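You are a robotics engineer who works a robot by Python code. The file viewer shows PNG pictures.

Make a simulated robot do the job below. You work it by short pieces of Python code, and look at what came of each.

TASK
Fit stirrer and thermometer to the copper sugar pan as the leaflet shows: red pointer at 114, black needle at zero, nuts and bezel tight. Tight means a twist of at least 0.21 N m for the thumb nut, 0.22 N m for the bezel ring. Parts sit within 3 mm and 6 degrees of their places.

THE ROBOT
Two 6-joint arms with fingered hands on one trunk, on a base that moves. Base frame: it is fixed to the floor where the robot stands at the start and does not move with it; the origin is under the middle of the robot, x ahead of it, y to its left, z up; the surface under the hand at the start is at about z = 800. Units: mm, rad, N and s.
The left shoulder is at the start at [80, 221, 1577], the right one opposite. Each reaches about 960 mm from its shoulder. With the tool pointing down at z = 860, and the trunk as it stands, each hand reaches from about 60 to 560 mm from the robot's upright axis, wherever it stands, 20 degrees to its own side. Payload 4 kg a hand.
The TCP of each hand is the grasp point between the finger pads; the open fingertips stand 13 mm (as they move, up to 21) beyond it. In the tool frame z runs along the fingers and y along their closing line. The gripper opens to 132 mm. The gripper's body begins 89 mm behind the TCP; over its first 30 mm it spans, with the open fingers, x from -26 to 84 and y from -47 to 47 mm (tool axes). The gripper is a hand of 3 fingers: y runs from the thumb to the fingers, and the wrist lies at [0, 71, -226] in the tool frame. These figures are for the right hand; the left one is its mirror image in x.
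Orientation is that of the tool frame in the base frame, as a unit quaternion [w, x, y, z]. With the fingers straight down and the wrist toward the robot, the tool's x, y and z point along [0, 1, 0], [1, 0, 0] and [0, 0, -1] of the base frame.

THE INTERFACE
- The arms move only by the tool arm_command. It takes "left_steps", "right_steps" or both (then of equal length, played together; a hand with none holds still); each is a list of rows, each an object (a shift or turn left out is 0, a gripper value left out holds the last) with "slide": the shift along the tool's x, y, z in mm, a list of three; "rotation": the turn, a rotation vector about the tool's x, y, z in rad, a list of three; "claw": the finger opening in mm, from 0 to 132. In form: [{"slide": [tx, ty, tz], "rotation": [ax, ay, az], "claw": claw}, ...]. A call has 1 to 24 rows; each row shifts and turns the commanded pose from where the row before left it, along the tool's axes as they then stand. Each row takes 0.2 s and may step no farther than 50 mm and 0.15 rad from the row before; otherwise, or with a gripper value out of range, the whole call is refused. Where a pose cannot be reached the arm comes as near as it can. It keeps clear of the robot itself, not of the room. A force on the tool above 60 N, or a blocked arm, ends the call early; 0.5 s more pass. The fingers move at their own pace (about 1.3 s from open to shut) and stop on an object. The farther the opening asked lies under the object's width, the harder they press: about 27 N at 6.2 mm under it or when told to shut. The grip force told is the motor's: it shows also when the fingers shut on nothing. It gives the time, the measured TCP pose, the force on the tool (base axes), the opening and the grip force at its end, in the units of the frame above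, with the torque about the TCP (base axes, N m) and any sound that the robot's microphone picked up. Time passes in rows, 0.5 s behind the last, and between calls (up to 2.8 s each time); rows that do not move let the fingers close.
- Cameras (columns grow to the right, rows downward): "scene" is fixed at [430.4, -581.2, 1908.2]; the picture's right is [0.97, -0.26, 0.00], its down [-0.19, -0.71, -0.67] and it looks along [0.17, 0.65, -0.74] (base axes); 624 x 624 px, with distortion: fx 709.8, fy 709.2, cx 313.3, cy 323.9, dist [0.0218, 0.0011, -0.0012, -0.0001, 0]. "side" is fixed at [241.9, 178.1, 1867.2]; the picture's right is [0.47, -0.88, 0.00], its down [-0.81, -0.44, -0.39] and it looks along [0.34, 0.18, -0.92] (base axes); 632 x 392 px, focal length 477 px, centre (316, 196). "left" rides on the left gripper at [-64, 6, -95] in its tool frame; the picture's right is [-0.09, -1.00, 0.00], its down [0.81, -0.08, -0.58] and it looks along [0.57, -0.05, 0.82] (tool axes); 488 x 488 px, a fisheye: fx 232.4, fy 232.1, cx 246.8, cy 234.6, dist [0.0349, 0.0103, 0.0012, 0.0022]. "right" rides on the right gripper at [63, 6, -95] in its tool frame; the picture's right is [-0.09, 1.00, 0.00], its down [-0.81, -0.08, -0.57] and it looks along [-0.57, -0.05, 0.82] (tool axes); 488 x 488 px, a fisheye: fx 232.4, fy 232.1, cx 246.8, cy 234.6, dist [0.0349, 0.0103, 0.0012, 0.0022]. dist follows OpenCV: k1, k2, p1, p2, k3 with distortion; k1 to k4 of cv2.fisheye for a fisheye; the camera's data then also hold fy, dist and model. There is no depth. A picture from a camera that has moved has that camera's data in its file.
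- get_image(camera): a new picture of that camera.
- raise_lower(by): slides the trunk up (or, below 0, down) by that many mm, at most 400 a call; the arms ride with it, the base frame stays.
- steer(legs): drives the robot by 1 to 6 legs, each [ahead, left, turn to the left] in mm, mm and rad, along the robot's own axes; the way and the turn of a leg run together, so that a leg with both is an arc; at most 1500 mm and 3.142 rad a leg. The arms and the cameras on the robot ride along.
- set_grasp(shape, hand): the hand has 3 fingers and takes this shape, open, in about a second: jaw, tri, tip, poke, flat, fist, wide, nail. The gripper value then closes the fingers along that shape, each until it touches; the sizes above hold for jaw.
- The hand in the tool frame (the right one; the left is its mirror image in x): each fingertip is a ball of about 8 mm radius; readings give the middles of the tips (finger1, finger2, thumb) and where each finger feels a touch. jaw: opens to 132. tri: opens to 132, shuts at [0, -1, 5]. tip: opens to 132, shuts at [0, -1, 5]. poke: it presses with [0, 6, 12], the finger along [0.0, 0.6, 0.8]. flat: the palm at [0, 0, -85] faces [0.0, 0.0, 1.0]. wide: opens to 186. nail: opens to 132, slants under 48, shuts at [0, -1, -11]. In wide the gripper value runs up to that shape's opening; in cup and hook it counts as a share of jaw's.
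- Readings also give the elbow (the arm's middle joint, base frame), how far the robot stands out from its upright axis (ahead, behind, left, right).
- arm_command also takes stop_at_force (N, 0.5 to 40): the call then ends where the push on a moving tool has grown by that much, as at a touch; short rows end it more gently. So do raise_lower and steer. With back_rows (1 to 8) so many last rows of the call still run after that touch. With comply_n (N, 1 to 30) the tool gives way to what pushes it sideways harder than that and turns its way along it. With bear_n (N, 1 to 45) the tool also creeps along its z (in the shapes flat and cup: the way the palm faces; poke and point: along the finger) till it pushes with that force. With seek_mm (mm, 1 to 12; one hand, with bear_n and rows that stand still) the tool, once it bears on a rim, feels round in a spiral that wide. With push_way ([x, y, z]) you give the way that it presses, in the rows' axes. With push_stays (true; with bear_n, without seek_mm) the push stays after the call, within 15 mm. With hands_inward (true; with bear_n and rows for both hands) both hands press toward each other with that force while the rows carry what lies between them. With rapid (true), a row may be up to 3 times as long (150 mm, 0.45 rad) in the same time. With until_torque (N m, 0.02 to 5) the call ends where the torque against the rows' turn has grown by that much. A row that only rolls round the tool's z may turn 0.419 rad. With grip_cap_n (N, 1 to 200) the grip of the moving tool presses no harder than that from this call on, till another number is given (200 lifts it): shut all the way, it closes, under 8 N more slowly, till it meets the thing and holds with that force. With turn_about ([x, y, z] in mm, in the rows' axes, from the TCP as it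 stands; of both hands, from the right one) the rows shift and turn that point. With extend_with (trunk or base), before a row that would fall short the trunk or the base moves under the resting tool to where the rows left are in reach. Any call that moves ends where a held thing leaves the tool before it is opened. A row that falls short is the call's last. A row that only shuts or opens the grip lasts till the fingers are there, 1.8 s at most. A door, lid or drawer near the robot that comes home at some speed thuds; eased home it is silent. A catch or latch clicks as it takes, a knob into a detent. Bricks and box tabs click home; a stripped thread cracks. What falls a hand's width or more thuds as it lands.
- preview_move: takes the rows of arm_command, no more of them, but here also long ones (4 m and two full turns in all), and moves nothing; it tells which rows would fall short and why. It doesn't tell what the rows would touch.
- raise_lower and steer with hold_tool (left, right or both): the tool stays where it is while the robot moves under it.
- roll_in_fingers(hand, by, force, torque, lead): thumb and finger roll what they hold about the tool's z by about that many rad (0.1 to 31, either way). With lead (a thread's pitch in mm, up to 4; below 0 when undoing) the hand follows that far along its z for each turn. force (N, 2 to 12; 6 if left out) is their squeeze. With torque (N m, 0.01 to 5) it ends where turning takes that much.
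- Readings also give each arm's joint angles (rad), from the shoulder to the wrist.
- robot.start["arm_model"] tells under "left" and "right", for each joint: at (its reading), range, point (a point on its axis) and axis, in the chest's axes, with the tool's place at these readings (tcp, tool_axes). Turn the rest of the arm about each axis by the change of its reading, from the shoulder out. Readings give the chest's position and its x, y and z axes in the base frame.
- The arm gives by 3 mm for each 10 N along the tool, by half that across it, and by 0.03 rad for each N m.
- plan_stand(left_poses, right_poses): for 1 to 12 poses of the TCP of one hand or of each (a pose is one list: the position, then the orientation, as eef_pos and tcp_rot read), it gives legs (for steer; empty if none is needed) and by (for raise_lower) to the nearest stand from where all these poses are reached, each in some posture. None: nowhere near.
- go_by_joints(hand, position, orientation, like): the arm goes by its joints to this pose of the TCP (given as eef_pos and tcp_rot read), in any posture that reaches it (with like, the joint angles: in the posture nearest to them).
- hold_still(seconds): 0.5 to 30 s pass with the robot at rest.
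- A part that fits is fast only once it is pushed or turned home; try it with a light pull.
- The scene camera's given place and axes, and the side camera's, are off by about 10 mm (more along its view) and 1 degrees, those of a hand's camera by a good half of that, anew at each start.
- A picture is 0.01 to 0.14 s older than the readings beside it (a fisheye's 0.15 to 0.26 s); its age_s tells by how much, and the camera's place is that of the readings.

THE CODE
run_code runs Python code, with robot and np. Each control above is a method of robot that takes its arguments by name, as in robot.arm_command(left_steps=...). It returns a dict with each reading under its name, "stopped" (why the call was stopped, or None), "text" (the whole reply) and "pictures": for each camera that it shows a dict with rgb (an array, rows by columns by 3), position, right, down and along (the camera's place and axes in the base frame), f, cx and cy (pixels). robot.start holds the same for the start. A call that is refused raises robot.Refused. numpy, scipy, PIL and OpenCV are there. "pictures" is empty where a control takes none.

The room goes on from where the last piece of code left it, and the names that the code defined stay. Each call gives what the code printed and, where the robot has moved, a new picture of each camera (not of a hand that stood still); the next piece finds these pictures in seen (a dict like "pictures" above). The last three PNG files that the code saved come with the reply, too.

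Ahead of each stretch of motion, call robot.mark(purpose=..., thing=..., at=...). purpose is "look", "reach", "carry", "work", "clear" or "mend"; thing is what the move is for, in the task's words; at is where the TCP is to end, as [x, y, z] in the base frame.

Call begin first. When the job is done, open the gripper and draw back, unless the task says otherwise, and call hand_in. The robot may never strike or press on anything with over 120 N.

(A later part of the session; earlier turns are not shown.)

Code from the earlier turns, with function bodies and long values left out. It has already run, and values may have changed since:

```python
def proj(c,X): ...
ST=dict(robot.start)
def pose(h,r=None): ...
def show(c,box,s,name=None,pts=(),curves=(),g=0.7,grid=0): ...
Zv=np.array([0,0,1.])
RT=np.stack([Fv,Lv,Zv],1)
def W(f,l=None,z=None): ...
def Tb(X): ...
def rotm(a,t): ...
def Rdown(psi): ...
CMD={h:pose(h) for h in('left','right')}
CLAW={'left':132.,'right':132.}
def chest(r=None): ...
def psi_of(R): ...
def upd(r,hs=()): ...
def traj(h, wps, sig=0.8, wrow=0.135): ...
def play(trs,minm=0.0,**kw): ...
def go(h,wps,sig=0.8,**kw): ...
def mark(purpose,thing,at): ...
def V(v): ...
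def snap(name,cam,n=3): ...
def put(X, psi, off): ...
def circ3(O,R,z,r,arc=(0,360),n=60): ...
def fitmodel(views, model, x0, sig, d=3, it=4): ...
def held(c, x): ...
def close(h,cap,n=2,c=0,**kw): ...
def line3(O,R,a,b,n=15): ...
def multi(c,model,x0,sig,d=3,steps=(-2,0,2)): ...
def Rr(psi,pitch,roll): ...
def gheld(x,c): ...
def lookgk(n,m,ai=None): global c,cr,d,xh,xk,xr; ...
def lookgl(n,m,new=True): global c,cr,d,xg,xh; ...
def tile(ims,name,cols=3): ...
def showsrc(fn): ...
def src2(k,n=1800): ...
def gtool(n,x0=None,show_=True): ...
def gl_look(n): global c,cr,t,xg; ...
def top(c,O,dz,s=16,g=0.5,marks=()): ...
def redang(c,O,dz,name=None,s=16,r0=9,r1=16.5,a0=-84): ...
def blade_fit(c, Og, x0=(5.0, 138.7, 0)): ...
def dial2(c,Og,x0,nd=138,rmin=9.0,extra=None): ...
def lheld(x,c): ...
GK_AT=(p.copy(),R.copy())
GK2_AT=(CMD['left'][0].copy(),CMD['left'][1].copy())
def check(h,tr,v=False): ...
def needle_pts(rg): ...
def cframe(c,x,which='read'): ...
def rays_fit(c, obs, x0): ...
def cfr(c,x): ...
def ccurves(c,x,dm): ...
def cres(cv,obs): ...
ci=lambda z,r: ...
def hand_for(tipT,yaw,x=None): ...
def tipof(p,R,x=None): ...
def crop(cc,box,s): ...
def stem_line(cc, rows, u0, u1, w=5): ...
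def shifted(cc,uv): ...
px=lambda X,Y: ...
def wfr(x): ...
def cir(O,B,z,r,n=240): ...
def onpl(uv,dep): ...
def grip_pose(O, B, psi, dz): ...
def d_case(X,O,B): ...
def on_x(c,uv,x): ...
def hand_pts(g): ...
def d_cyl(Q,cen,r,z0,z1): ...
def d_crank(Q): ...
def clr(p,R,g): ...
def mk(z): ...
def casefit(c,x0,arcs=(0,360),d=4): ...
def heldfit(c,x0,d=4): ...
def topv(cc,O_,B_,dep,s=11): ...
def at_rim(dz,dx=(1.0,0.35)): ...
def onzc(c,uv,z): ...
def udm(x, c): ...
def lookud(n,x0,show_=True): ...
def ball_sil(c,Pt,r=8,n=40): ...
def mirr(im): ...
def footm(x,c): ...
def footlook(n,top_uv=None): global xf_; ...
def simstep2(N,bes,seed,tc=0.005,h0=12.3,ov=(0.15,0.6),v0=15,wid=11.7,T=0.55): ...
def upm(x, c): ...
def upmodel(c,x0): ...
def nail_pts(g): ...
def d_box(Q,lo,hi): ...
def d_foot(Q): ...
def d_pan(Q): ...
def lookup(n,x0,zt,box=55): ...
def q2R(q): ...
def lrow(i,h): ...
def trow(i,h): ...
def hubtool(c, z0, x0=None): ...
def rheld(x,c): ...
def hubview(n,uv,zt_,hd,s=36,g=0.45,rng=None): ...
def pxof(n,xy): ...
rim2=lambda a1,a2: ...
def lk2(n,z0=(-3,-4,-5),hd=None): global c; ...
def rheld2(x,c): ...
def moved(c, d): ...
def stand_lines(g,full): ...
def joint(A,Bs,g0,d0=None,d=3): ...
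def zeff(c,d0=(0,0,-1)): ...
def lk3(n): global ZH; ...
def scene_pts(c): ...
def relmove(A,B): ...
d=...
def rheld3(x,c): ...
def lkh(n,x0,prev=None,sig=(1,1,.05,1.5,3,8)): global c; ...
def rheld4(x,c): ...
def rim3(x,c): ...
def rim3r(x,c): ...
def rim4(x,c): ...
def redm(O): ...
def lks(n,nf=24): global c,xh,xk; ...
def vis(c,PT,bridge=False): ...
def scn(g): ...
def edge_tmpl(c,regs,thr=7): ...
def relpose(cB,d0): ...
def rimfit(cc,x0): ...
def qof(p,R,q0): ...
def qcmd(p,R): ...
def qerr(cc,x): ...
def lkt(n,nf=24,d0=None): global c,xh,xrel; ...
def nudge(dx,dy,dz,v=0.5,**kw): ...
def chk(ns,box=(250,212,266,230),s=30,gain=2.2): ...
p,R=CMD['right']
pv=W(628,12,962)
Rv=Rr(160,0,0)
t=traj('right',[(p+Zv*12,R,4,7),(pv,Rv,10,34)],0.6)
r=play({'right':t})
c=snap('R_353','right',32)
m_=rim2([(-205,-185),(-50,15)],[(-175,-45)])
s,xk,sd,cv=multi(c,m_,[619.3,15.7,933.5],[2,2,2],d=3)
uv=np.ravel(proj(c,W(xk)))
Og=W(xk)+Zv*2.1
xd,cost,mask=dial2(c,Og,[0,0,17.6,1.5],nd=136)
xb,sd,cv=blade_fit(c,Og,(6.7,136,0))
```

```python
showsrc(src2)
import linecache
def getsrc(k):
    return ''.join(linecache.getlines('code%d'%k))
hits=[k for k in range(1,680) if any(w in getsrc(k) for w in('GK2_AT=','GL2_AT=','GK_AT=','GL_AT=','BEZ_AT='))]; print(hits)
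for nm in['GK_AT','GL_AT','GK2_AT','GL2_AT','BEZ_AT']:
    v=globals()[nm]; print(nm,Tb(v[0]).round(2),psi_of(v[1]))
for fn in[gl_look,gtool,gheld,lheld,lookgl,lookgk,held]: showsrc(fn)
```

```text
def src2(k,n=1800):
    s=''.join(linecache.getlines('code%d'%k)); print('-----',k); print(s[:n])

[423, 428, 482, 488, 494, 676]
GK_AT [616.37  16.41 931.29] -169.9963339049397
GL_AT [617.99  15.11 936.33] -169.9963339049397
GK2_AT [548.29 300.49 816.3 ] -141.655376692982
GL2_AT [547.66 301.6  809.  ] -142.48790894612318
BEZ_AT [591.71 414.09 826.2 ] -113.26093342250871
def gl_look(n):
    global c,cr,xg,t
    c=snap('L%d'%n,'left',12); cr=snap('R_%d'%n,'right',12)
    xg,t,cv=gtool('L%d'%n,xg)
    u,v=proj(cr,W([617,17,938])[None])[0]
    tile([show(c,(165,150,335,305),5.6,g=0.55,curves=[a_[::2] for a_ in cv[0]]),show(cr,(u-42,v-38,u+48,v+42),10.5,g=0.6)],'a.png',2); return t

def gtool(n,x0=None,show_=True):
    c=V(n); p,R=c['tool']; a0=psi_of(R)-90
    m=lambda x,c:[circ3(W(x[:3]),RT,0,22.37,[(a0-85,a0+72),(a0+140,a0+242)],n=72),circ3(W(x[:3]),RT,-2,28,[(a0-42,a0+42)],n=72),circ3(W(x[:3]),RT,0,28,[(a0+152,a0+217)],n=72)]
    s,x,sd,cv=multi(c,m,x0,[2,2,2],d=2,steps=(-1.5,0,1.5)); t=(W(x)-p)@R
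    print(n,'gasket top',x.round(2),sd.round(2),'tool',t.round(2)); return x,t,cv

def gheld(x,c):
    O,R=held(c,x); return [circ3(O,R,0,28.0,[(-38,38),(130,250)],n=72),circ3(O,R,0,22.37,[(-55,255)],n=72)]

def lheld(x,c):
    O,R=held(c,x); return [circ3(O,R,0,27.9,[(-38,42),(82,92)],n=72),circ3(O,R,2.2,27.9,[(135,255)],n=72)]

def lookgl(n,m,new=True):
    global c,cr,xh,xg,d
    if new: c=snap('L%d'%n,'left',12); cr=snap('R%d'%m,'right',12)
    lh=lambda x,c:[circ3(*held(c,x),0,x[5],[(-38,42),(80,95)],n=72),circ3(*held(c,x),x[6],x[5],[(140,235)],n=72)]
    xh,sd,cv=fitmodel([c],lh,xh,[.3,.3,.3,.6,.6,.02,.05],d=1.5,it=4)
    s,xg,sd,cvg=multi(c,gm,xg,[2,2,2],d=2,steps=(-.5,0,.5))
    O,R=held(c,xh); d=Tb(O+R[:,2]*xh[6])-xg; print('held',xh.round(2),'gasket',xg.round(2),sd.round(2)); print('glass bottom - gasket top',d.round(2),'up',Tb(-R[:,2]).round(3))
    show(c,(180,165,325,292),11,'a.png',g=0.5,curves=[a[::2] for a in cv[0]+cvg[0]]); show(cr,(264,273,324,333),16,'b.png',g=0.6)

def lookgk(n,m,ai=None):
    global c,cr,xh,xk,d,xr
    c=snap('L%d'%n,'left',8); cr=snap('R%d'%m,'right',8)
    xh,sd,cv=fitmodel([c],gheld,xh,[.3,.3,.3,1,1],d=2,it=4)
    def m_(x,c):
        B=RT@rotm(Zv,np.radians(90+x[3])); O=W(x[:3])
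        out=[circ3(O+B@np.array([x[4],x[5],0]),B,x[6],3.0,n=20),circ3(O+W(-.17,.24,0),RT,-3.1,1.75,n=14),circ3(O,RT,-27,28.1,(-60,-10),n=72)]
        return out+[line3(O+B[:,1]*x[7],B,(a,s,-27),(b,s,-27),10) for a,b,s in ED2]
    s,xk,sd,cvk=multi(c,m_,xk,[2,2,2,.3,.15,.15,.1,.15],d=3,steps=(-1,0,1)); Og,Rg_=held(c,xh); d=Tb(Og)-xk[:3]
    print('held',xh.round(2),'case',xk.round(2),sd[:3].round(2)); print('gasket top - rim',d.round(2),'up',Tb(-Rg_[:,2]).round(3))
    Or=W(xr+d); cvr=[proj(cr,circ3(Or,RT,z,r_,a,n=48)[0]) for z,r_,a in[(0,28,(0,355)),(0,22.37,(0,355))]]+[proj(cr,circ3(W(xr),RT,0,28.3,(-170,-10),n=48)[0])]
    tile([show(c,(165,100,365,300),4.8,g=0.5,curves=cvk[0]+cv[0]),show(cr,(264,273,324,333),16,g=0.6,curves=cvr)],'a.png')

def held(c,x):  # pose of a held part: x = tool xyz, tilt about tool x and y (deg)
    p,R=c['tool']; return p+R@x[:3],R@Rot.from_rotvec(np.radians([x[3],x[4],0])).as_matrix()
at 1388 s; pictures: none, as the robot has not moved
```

```python
pc,Rc=chest(); pG,RG=GK2_AT
trl=traj('left',[(W(548,225,985),Rr(215,1.4,.3),22,36),(W(546,290,905),Rr(217,1.4,.3),32,48),(pG+Zv*30,RG,24,48),(pG+Zv*7,RG,8,48)],0.9)
trr=traj('right',[(W(634,-20,990),Rdown(166),18,34),(W(650,-150,1012),Rdown(178),26,30)],0.9)
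print(len(trl),check('left',trl),len(trr),check('right',trr))
for e in trl[::2]:
    Q=(e[0]+nail_pts(e[2])*[-1,1,1]@e[1].T)@RT; print(Tb(e[0]).round(0),'pan %.0f bridge %.0f funnel %.0f'%(d_pan(Q).min(),d_box(Q,[594,-66,880],[640,222,925]).min(),d_cyl(Q,[616.6,140],27,900,940).min()))
mark('mend','teal gasket ring',pG)
r=play({'left':trl,'right':trr},minm=0.05); print(ST['left_fingertips'],r.get('left_touch'))
c=snap('L322','left',16); xg=Tb(pG+RG@np.array([-1,-2.4,-3.8])); xg,t,cv=gtool('L322',xg)
show(c,(165,135,335,295),6.5,'a.png',g=0.55,curves=[a_[::2] for a_ in cv[0]])
```

```text
14 0.35620892353554945 10 0.06954494269416323
[ 548.  173. 1013.] pan 137 bridge 105 funnel 95
[548. 202. 997.] pan 124 bridge 89 funnel 93
[547. 242. 964.] pan 104 bridge 67 funnel 93
[547. 280. 914.] pan 96 bridge 72 funnel 115
[547. 297. 866.] pan 99 bridge 79 funnel 124
[548. 300. 837.] pan 101 bridge 73 funnel 123
[548. 300. 825.] pan 101 bridge 73 funnel 123
left T [547.8 300.1 823.1] psi -141.5 tilt 1.4 d_cmd [-0.5 -0.4 -0.2] 0.2 deg F [-0.6  0.4  0.2] Tq [ 0.02  0.01 -0.03] gap 47.6 grip 0.1
right T [ 649.5 -150.1 1012.2] psi 178.2 tilt 0.1 d_cmd [-0.5 -0.1  0.2] 0.2 deg F [0.1 1.1 0.9] Tq [-0.    0.02 -0.01] gap 30.2 grip 0.2
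[[-11.6, 32.7, -11.5], [12.1, 32.9, -10.9], [-0.2, -33.1, -11.8]] None
L322 gasket top [550.47 303.72 821.11] [0.1  0.07 0.15] tool [-1.18 -3.65  2.29]
at 1391 s; pictures: scene, right, left, side, a.png
```

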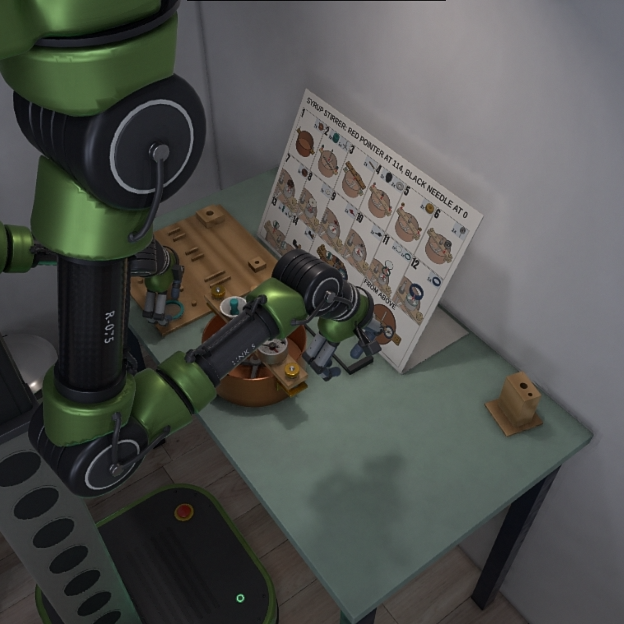

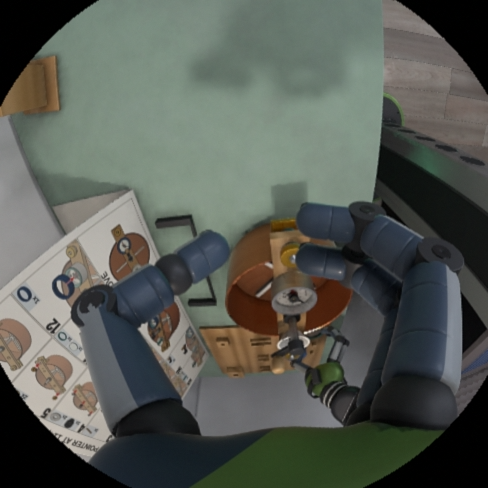

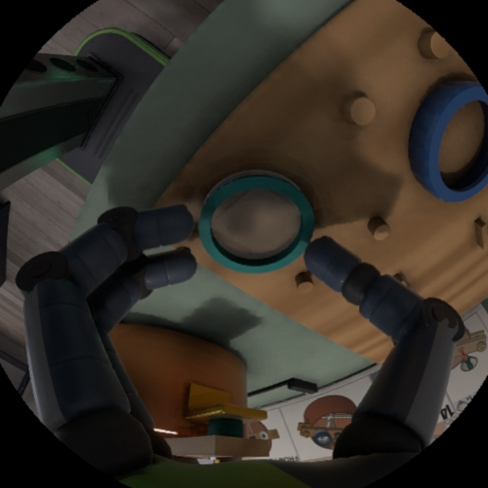

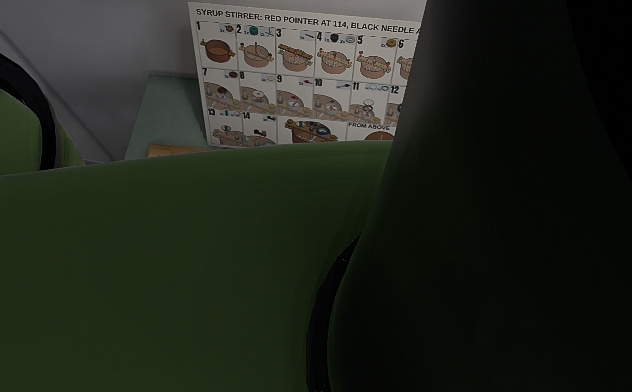

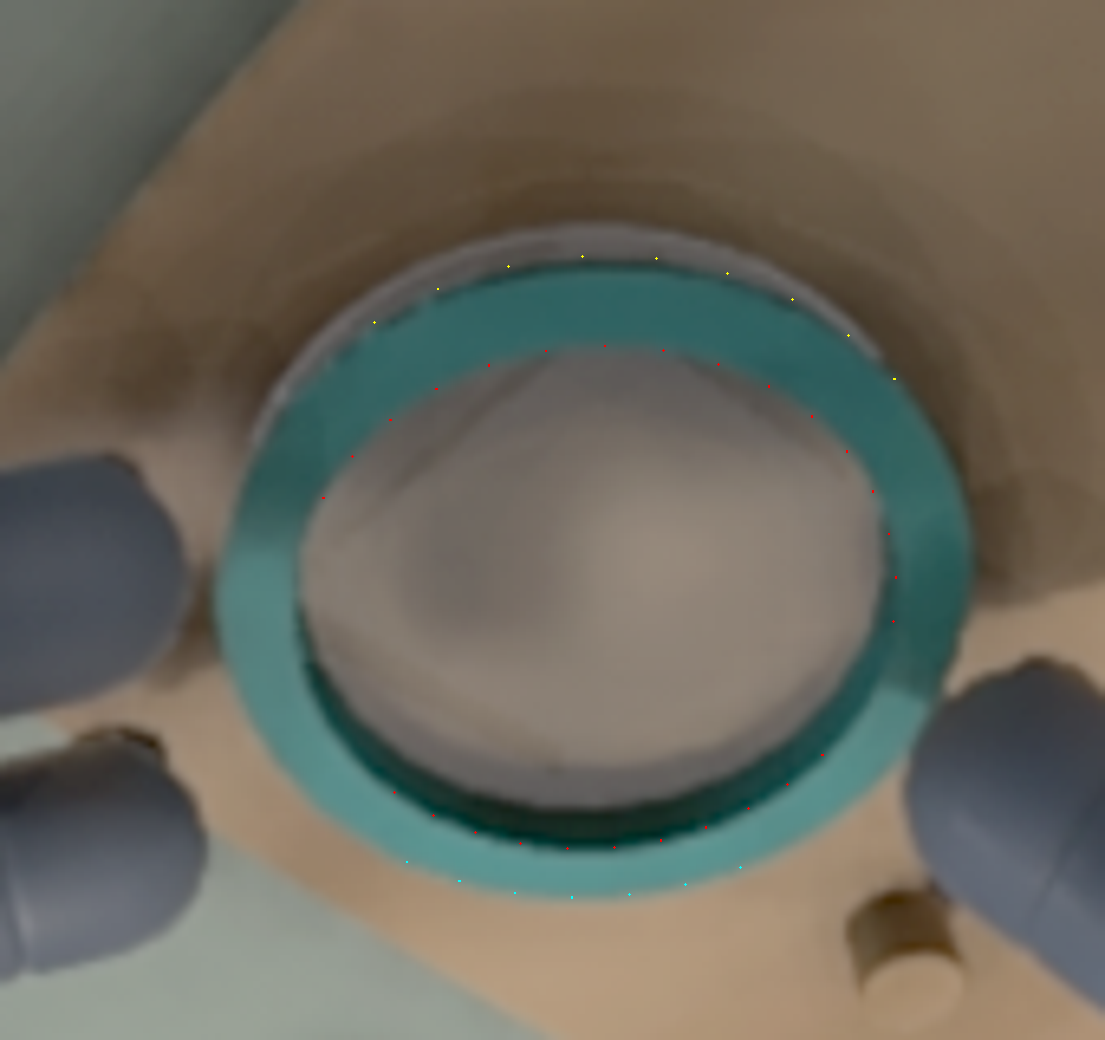

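```python
def gl2(n):
    global c,xg,t
    c=snap(n,'left',16); xg,t,cv=gtool(n,xg); show(c,(165,145,335,300),5.5,'a.png',g=0.55,curves=[a_[::2] for a_ in cv[0]]); return t
p,R=CMD['left']; p1=p+R@(t-np.array([-0.7,-1.6,-1.6]))
r=go('left',[(p1+Zv*2.6,R,2,48),(p1,R,1.3,48)],sig=0.4,stop_at_force=3); print(ST['left_fingertips'],r.get('left_touch'))
t=gl2('L323')
```

```text
left T [548.6 300.9 819.2] psi -141.5 tilt 1.4 d_cmd [-1.1 -1.3 -0.3] 0.2 deg F [0.5 0.4 0.5] Tq [ 0.02  0.   -0.02] gap 47.6 grip 0.0
[[-11.6, 32.7, -11.5], [12.1, 32.9, -10.9], [-0.2, -33.1, -11.8]] None
L323 gasket top [550.77 303.86 820.23] [0.09 0.07 0.14] tool [-0.63 -1.9  -0.71]
at 1392 s; pictures: scene, left, side, a.png
```

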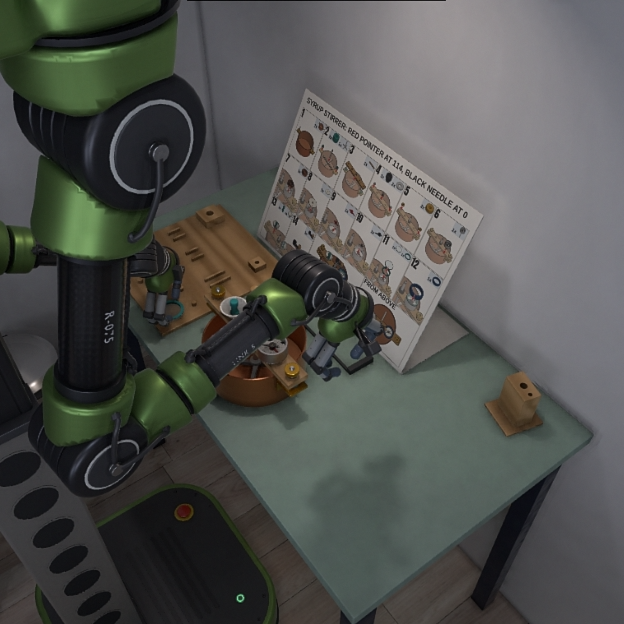

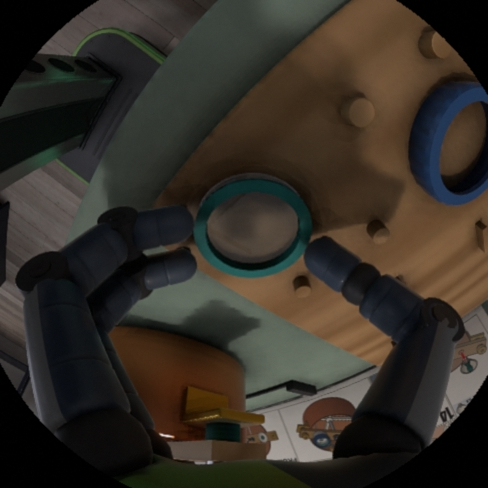

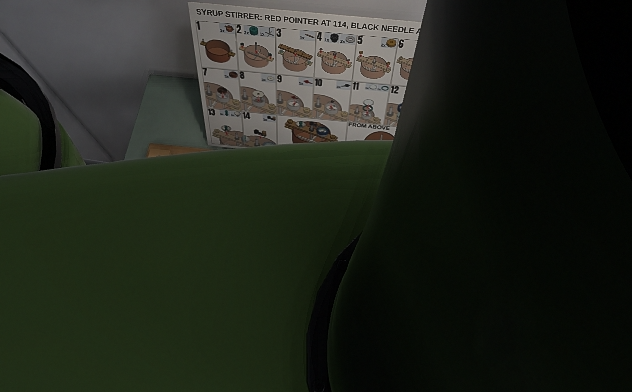

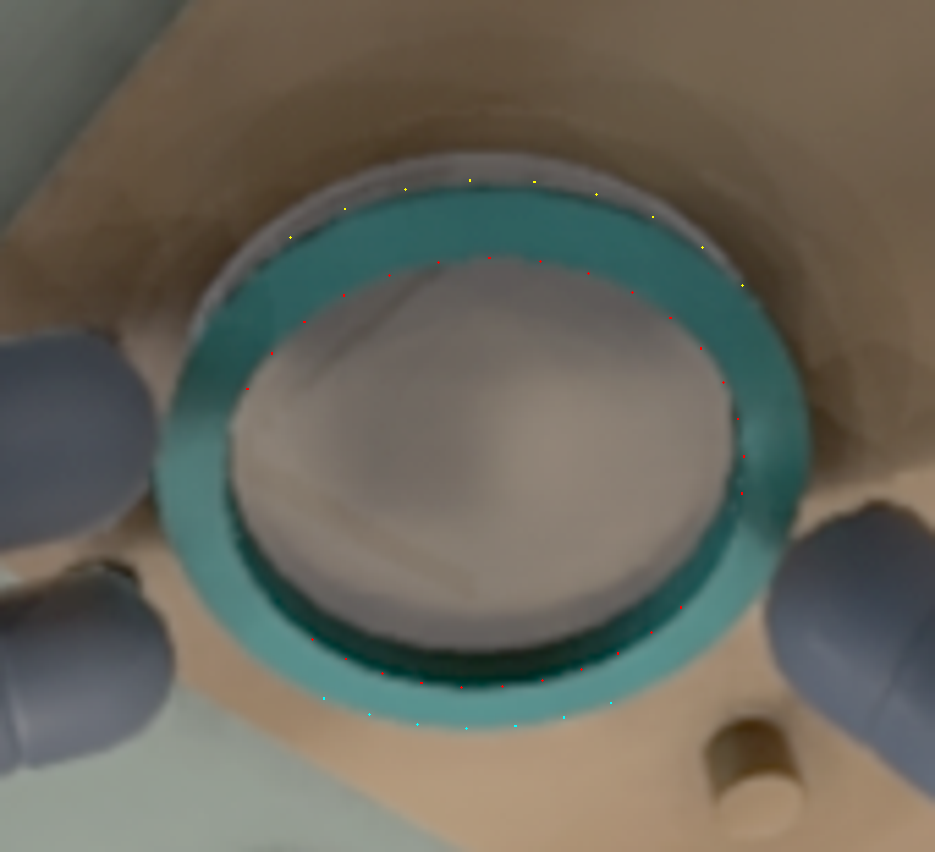

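```python
p,R=CMD['left']
r=go('left',[(p+R@np.array([0.0,-0.2,2.9]),R,1.0,48)],sig=0.3,stop_at_force=2.5); print(ST['left_fingertips'],r.get('left_touch'))
t=gl2('L324')
if abs(t[2]+3.95)<0.6 and abs(t[0])<2 and abs(t[1]+1.7)<1.2 and r.get('left_touch') is None:
    r=close('left',5,n=1); t=gl2('L325')
```

```text
left T [549.6 300.8 816. ] psi -141.5 tilt 1.4 d_cmd [-0.3 -1.6 -0.6] 0.2 deg F [0.2 0.6 0. ] Tq [ 0.01  0.02 -0.01] gap 47.6 grip 0.0
[[-11.6, 32.7, -11.5], [12.1, 32.9, -10.9], [-0.2, -33.1, -11.8]] None
L324 gasket top [550.72 304.72 820.45] [0.09 0.07 0.14] tool [-1.33 -2.19 -3.82]
left T [549.8 301.  816. ] psi -141.5 tilt 1.4 d_cmd [-0.1 -1.4 -0.6] 0.2 deg F [-0.2  0.6  0.7] Tq [-0.01 -0.01 -0.02] gap 41.0 grip 5.4
[[-11.7, 29.3, -9.8], [12.0, 28.7, -10.0], [-0.1, -30.5, -12.4]] [[-7.1, 25.2, -3.7], [6.9, 24.9, -1.1], [-0.9, -29.9, -0.8]]
L325 gasket top [550.94 304.57 820.57] [0.1  0.07 0.14] tool [-1.08 -2.28 -3.94]
at 1394 s; pictures: scene, left, side, a.png
```

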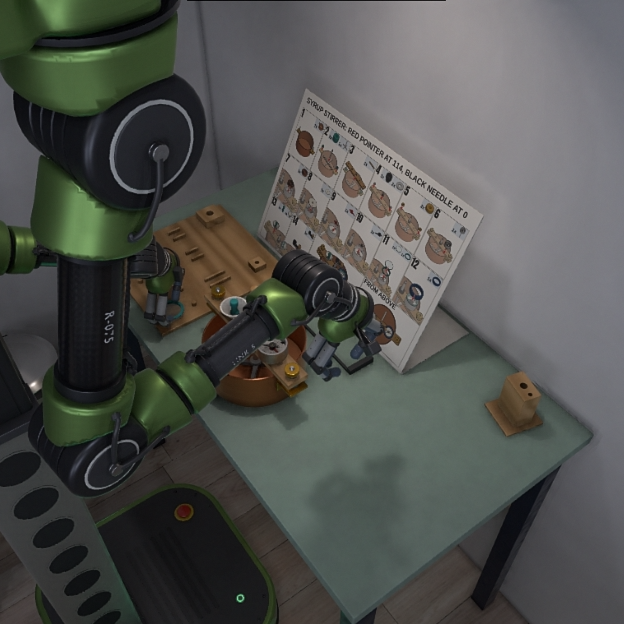

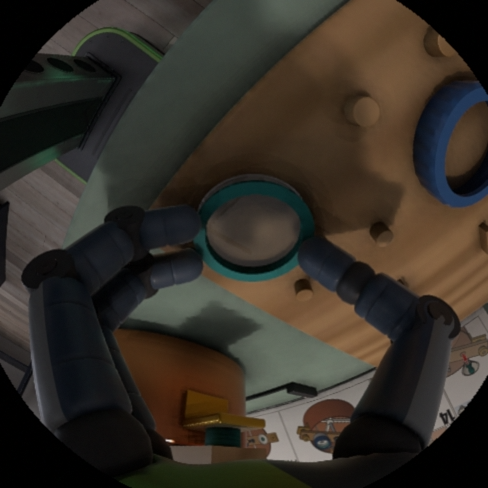

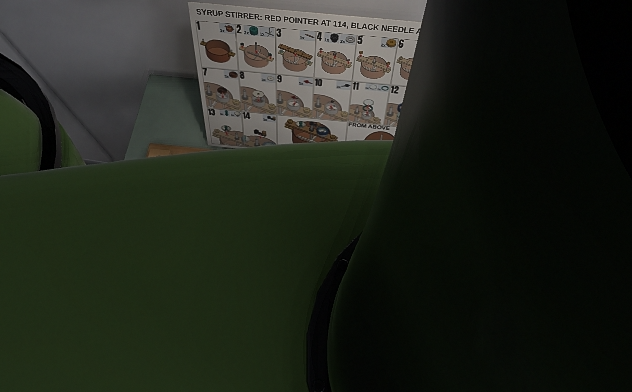

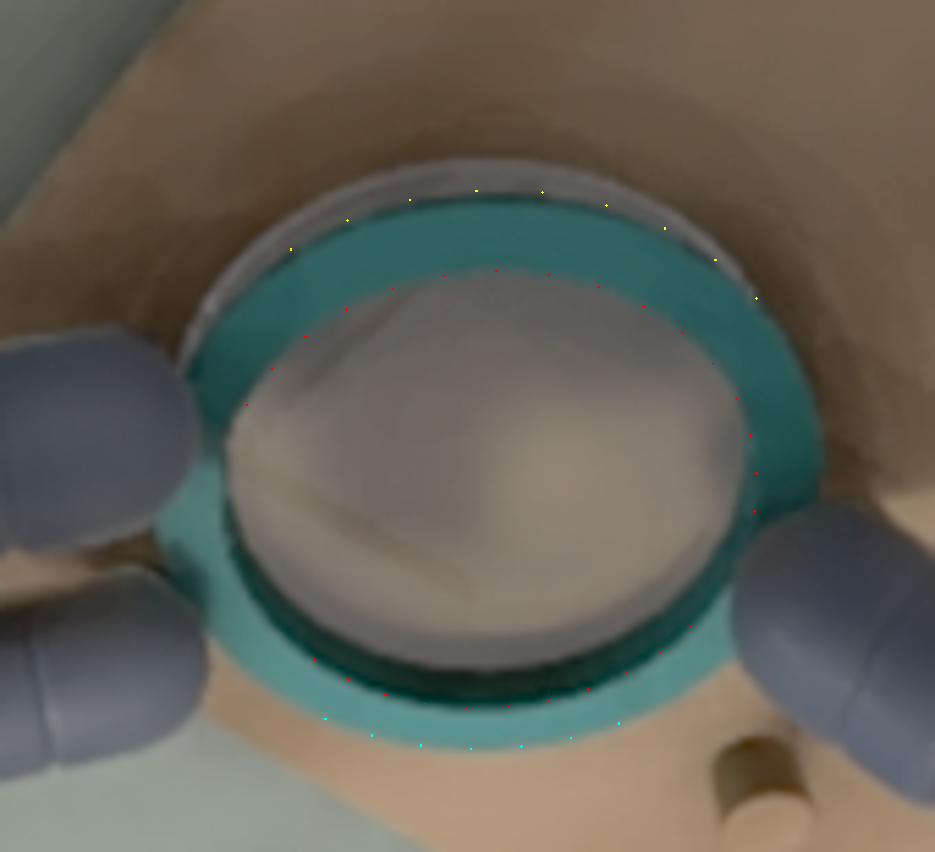

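```python
p,R=CMD['left']; mark('mend','teal gasket ring',GK_AT[0])
r=go('left',[(p+Zv*5,R,3,0),(p+Zv*22,R,8,0)],sig=0.5); print(ST['left_fingertips'],r.get('left_touch'))
c=snap('L326','left',12); xh,sd,cv=fitmodel([c],gheld,[-1,-2.3,-3.9,-1.4,0],[1.5,1.5,1.5,4,4],d=3,it=5); print(xh.round(2),sd.round(2))
show(c,(165,135,335,295),5,'b.png',g=0.55,curves=[a[::2] for a in cv[0]])
tt=r.get('left_touch')
if tt and all(x is not None for x in tt) and abs(xh[3]+1.4)<3 and abs(xh[4])<3:
    Rg=Rr(190,1.4,0.3); ph,_=put((618.3,16,946),Rg,xh[:3])
    wps=[(W(546,290,905),Rr(215,1.4,.3),24,0),(W(555,215,988),Rr(208,1.4,.3),30,0),(W(592,90,1006),Rr(198,1.4,.3),30,0),(W(611,22,992),Rg,26,0),(ph+Zv*18,Rg,16,0),(ph,Rg,7,0)]
    tr=traj('left',wps,1.0); print(len(tr),check('left',tr))
    r=play({'left':tr},minm=0.05); print(ST['left_fingertips'],r.get('left_touch'),r.get('heard'))
    c=snap('L327','left',16); cr=snap('R_354','right',16); xh,sd,cv=fitmodel([c],gheld,xh,[1.5,1.5,1.5,4,4],d=3,it=5); print(xh.round(2),sd.round(2))
    u,v=np.ravel(proj(cr,W([617,17,938])))
    tile([show(c,(165,120,345,300),5.2,g=0.55,curves=[a[::2] for a in cv[0]]+[proj(c,a)[::2] for a,b in rim2((0,355),(0,355))([618.3,16,933.5],c)]),show(cr,(u-42,v-40,u+48,v+50),10.4,g=0.6)],'a.png',2)
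```

```text
left T [549.3 302.7 838. ] psi -141.5 tilt 1.4 d_cmd [-0.6  0.3 -0.6] 0.2 deg F [-0.4 -0.7  0. ] Tq [-0.   -0.01  0.02] gap 41.0 grip 4.5
[[-11.7, 29.3, -9.8], [12.0, 28.7, -10.0], [-0.1, -30.5, -12.4]] [[-6.8, 25.0, -2.5], [7.0, 24.8, -2.0], [-0.9, -29.9, -0.7]]
[-1.1  -2.06 -3.68 -1.51  0.95] [0.13 0.05 0.22 0.3  0.31]
22 0.4150010478037207
left T [617.2  13.3 942.5] psi -170.3 tilt 1.5 d_cmd [ 0.7 -1.2  0.2] 0.4 deg F [-0.6  0.2  0.9] Tq [-0.01  0.03  0.  ] gap 41.0 grip 5.1
[[-12.3, 29.1, -10.9], [11.3, 28.0, -10.9], [-0.4, -29.9, -11.3]] [[-6.7, 23.8, -3.1], [7.1, 24.7, -2.3], [-0.7, -30.3, -1.2]] None
[-1.18 -2.94 -4.6  -2.71 -0.52] [0.16 0.07 0.26 0.31 0.33]
at 1401 s; pictures: scene, left, side, b.png, a.png
```

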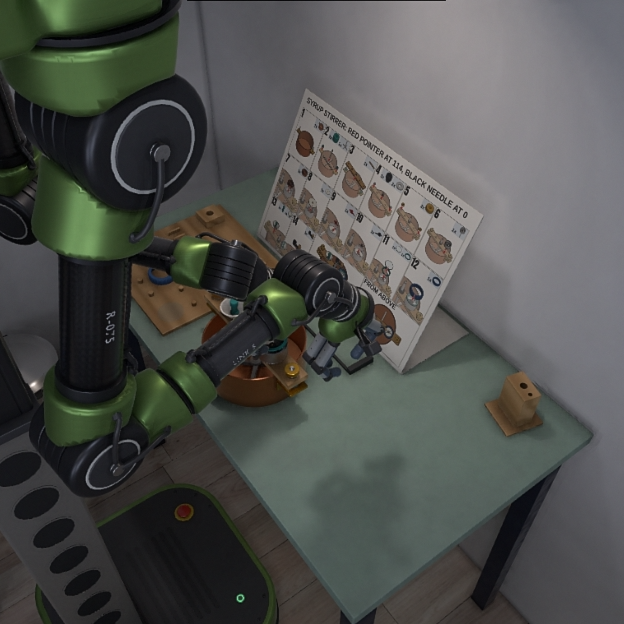

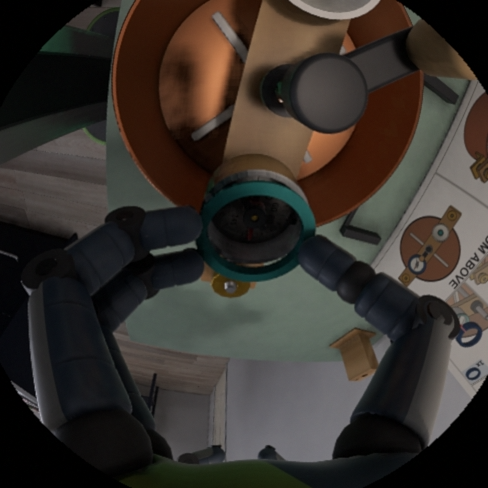

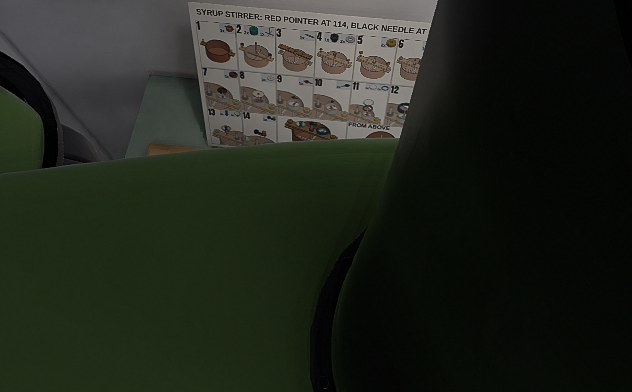

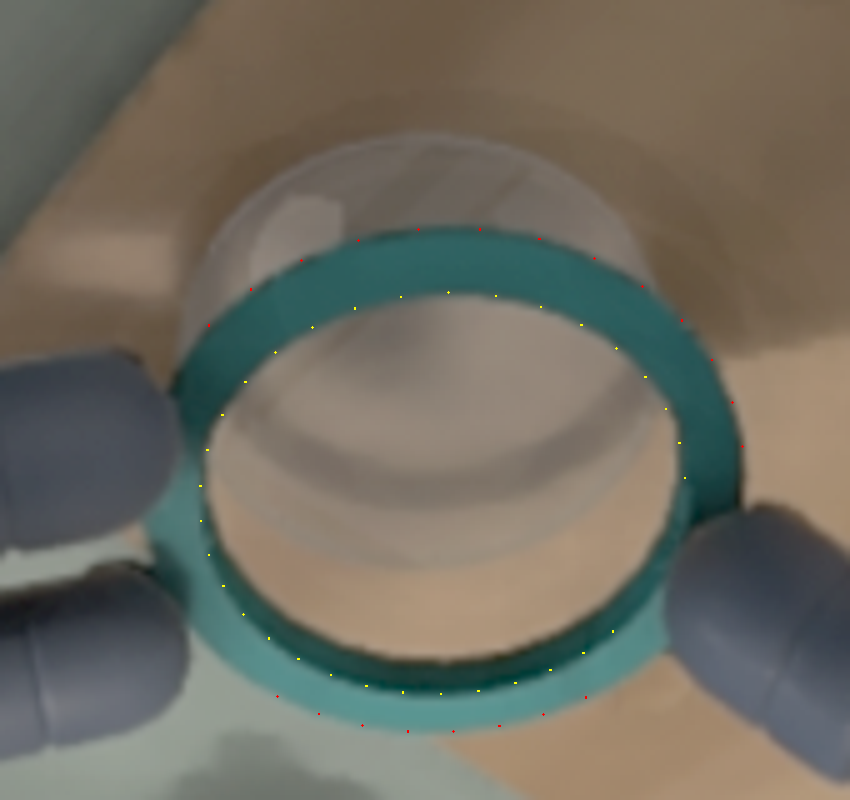

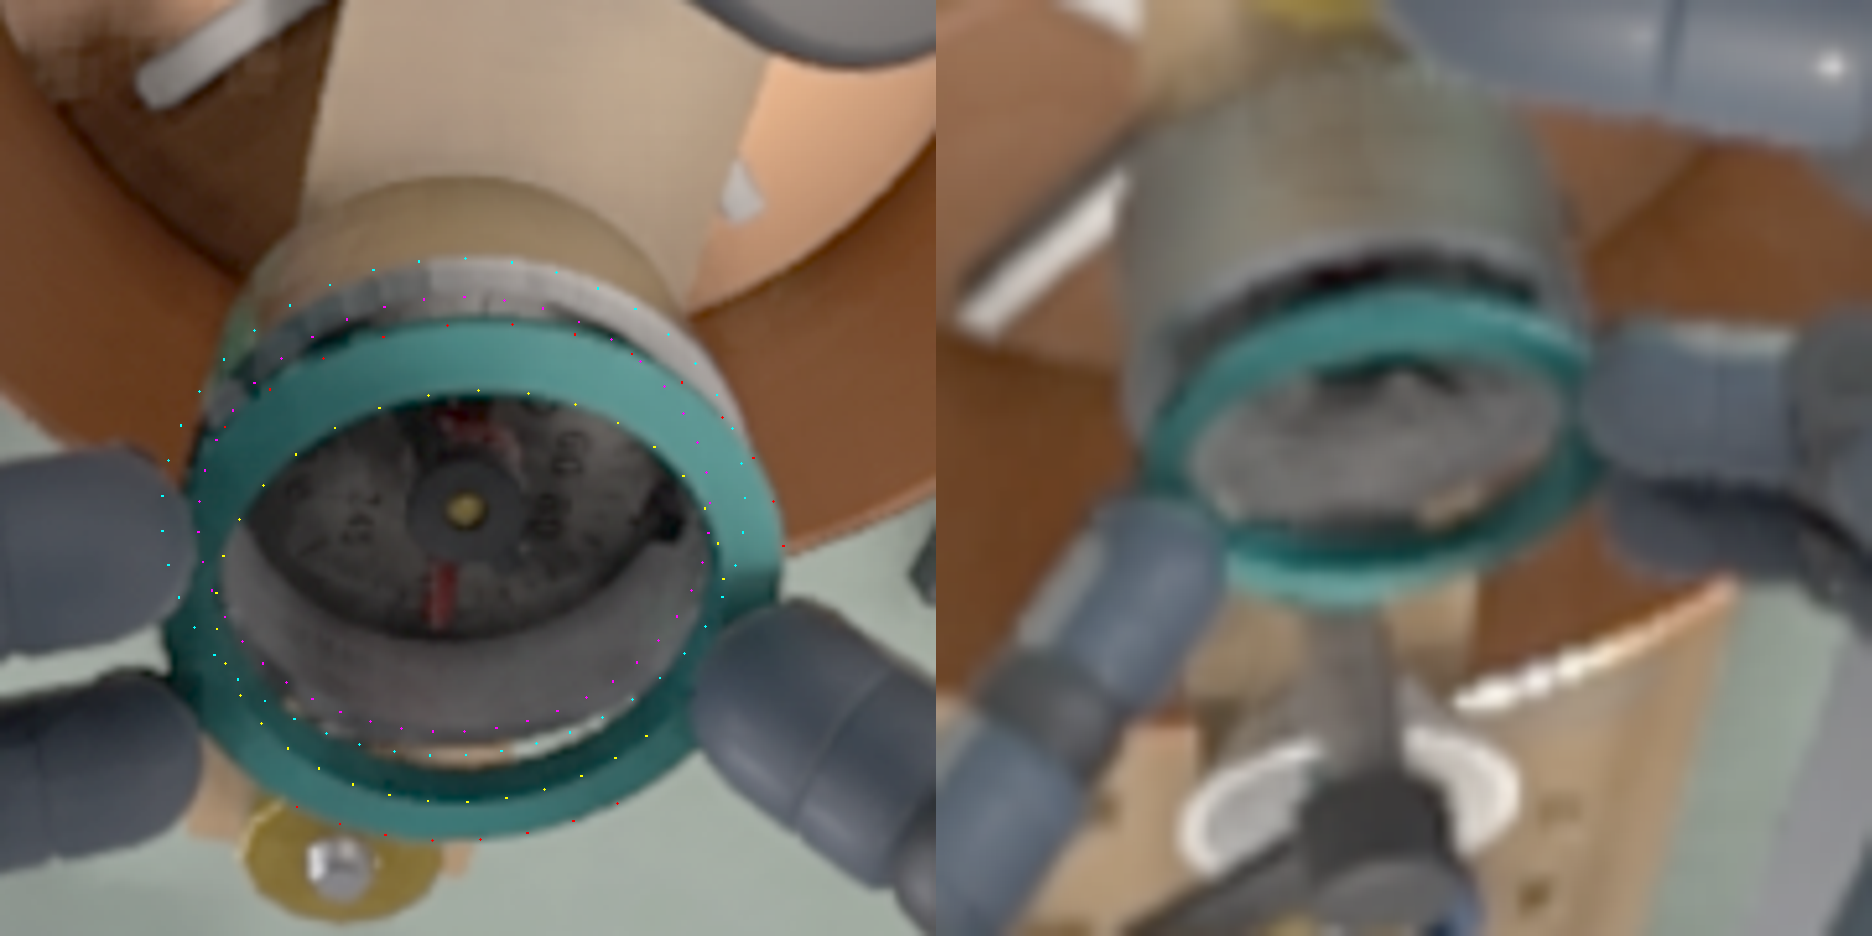

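```python
def tealch(c):
    f=c['f32']; q=((f[...,1]+f[...,2])/2-f[...,0])/(f.sum(2)+30); c2=dict(c); a=np.clip((q+0.12)*600,1,255).astype(np.float32); c2['f32']=np.stack([a,a,a],-1); c2['rgb']=c2['f32'].astype(np.uint8); return c2
def gheld2(x,c):
    O,R=held(c,x); return [circ3(O,R,0,28.0,[(-36,36),(135,250)],n=72),circ3(O,R,0,22.37,[(-50,50),(120,245)],n=72)]
for n in['L325','L326','L327']:
    cc=V(n); x1,sd,cv=fitmodel([cc],gheld2,[-1.1,-2.3,-3.9,-1.5,0.5],[1,1,1,1.5,1.5],d=2,it=5); print(n,x1.round(2))
def gold(c,uv,k=4):
    f=c['f32']; u0,v0=int(round(uv[0])),int(round(uv[1])); s=f[v0-k:v0+k+1,u0-k:u0+k+1]; w=np.clip(s[...,0]-s[...,2]-2,0,None); w=np.clip(w-w.max()*.3,0,None); vv,uu=np.mgrid[-k:k+1,-k:k+1]; return np.array([u0+(w*uu).sum()/w.sum(),v0+(w*vv).sum()/w.sum()])
g_=gold(c,(254,217.5)); print(g_)
def caseL(x,c):
    O=W(x[:3]); B=RT@rotm(Zv,np.radians(90+x[3])); return [circ3(O,RT,0,28.2,[(55,140)],n=90),circ3(O,RT,-27.2,28.2,[(55,130)],n=90),circ3(O,RT,-4.6,1.5,n=12),line3(O+B[:,1]*x[4],B,(25,22,-27.2),(50,22,-27.2),12),line3(O+B[:,1]*x[4],B,(18,-22,-27.2),(45,-22,-27.2),12)]
s,xk,sd,cvk=multi(c,caseL,[618.3,16,933.5,0,0],[2,2,2,1,.6],d=2.5,steps=(-1,0,1)); print(xk.round(2),sd.round(2))
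for z in(931,932,933,934,935): print(z,Tb(onzc(c,g_,z-4.6)).round(2))
xh=x1; Og,Rg_=held(c,xh); print('gasket top',Tb(Og).round(2),'up',Tb(-Rg_[:,2]).round(3))
show(c,(185,125,330,290),7,'a.png',g=0.55,curves=[a[::2] for a in cv[0]]+cvk[0])
```

```text
L325 [-1.51 -2.14 -4.24 -1.22  0.39]
L326 [-1.05 -2.11 -3.59 -1.39  1.01]
L327 [-1.25 -2.93 -4.72 -2.7  -0.64]
[254.05 217.37]
[619.48  16.5  933.22   0.99   0.63] [0.11 0.1  0.3  0.41 0.28]
931 [619.74  15.52 926.4 ]
932 [619.52  16.09 927.4 ]
933 [619.3   16.66 928.4 ]
934 [619.09  17.23 929.4 ]
935 [618.87  17.8  930.4 ]
gasket top [619.1   16.3  947.07] up [ 0.02 -0.    1.  ]
at 1401 s; pictures: a.png
```

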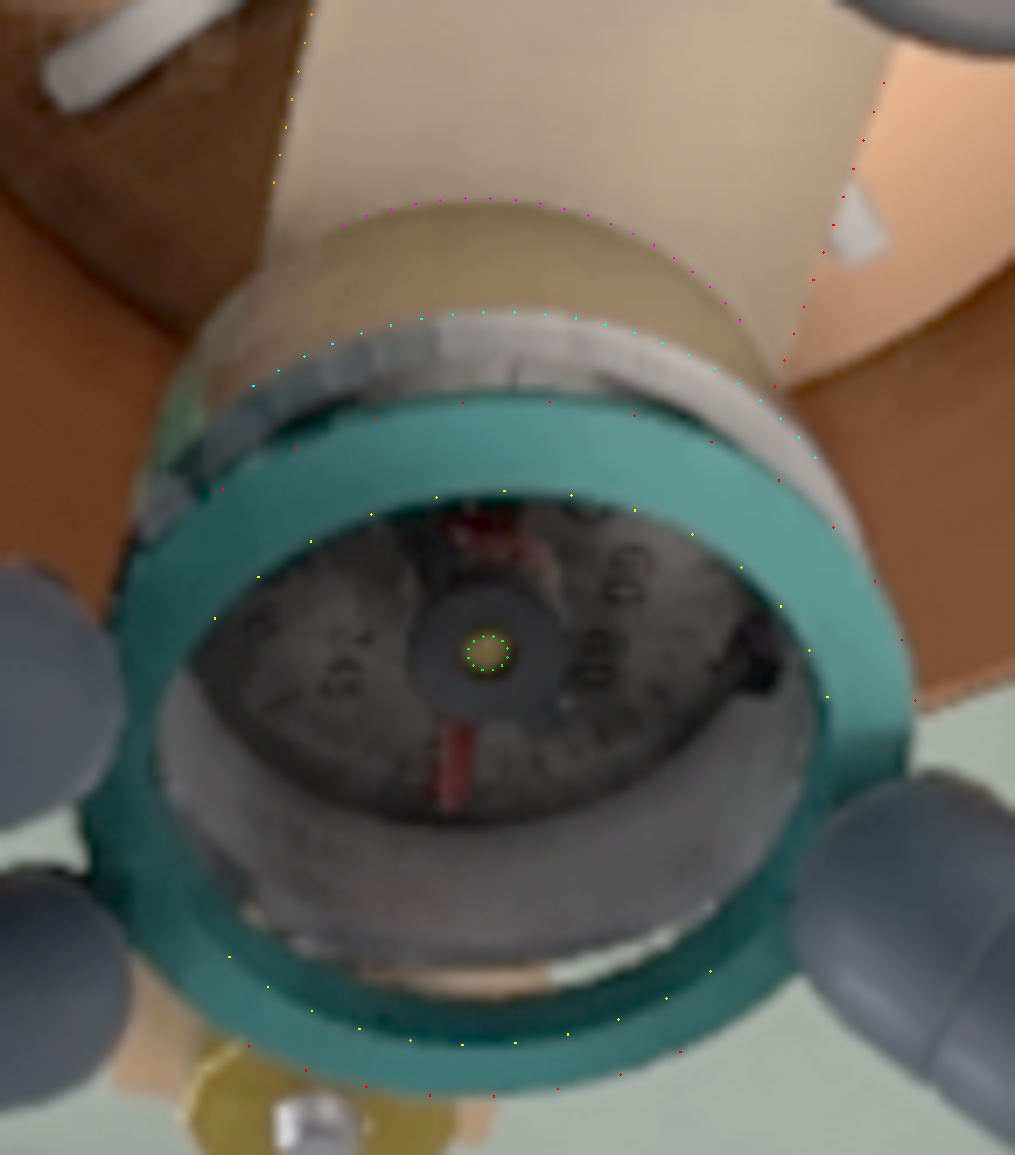

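```python
def lkg(n,m):
    global c,cr,xh,xk,d
    c=snap(n,'left',16); cr=snap(m,'right',12)
    xh,sd,cv=fitmodel([c],gheld2,[-1.15,-2.6,-4.2,-2,0],[.5,.6,.4,1,1],d=2,it=5)
    cl_=lambda x,c:[a for i,a in enumerate(caseL(x,c)) if i>0]
    s,xk,sd,cvk=multi(c,cl_,xk,[2,2,1.2,.3,.3],d=2.5,steps=(-1,0,1)); Og,Rg_=held(c,xh); d=Tb(Og)-xk[:3]
    g_=gold(c,np.ravel(proj(c,W(xk[:3])-Zv*4.6))); print('held',xh.round(2),'case',xk.round(2),sd[:3].round(2),'gasket top - rim',d.round(2),'up',Tb(-Rg_[:,2]).round(3),'gold px',g_.round(2),'spindle at that rim z',Tb(onzc(c,g_,xk[2]-4.6)).round(2))
    u,v=np.ravel(proj(cr,W([617,17,934]))); tile([show(c,(175,135,335,295),5.8,g=0.55,curves=[a[::2] for a in cv[0]]+cvk[0]),show(cr,(u-36,v-36,u+40,v+40),12.2,g=0.6)],'a.png',2)
p,R=CMD['left']
r=go('left',[(p+W(0.1,0.6,-6.6),R,2.2,0)],sig=0.5,stop_at_force=3); print(ST['left_fingertips'],r.get('left_touch'))
lkg('L328','R_355')
for n in['L257','L258']:
    cc=V(n); x1,sd,cv=fitmodel([cc],gheld2,[-1.15,-2.3,-4.2,-1.4,0],[1,1,1,1,1],d=2,it=5); s,x2,sd,cvk=multi(cc,lambda x,c:[a for i,a in enumerate(caseL(x,c)) if i not in(0,2)],xk,[2,2,1.2,.3,.3],d=2.5,steps=(-1,0,1)); print(n,x1.round(2),x2.round(2),(Tb(held(cc,x1)[0])-x2[:3]).round(2))
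```

```text
left T [615.8  15.  936.2] psi -170.3 tilt 1.5 d_cmd [-0.9 -0.1  0.5] 0.4 deg F [-0.4  0.4  0.9] Tq [-0.01 -0.02 -0.03] gap 41.0 grip 5.0
[[-12.3, 29.1, -10.9], [11.3, 28.0, -10.9], [-0.4, -29.9, -11.3]] [[-7.3, 24.2, -3.0], [6.9, 24.4, -3.1], [-1.2, -29.3, -1.4]]
held [-1.17 -3.   -4.5  -2.61 -0.44] case [619.81  15.88 932.5    1.06   0.47] [0.11 0.11 0.27] gasket top - rim [-0.52  0.96  7.74] up [0.02 0.   1.  ] gold px [254.4  225.74] spindle at that rim z [619.61  16.06 927.9 ]
L257 [-1.25 -1.48 -4.73 -2.34 -0.76] [618.14  17.03 933.44   1.1    0.63] [-0.65  0.87  2.61]
L258 [-0.88 -2.49 -4.1  -2.   -0.98] [618.2   16.77 932.71   1.12   0.67] [0.36 0.94 2.74]
at 1402 s; pictures: scene, left, side, a.png
```

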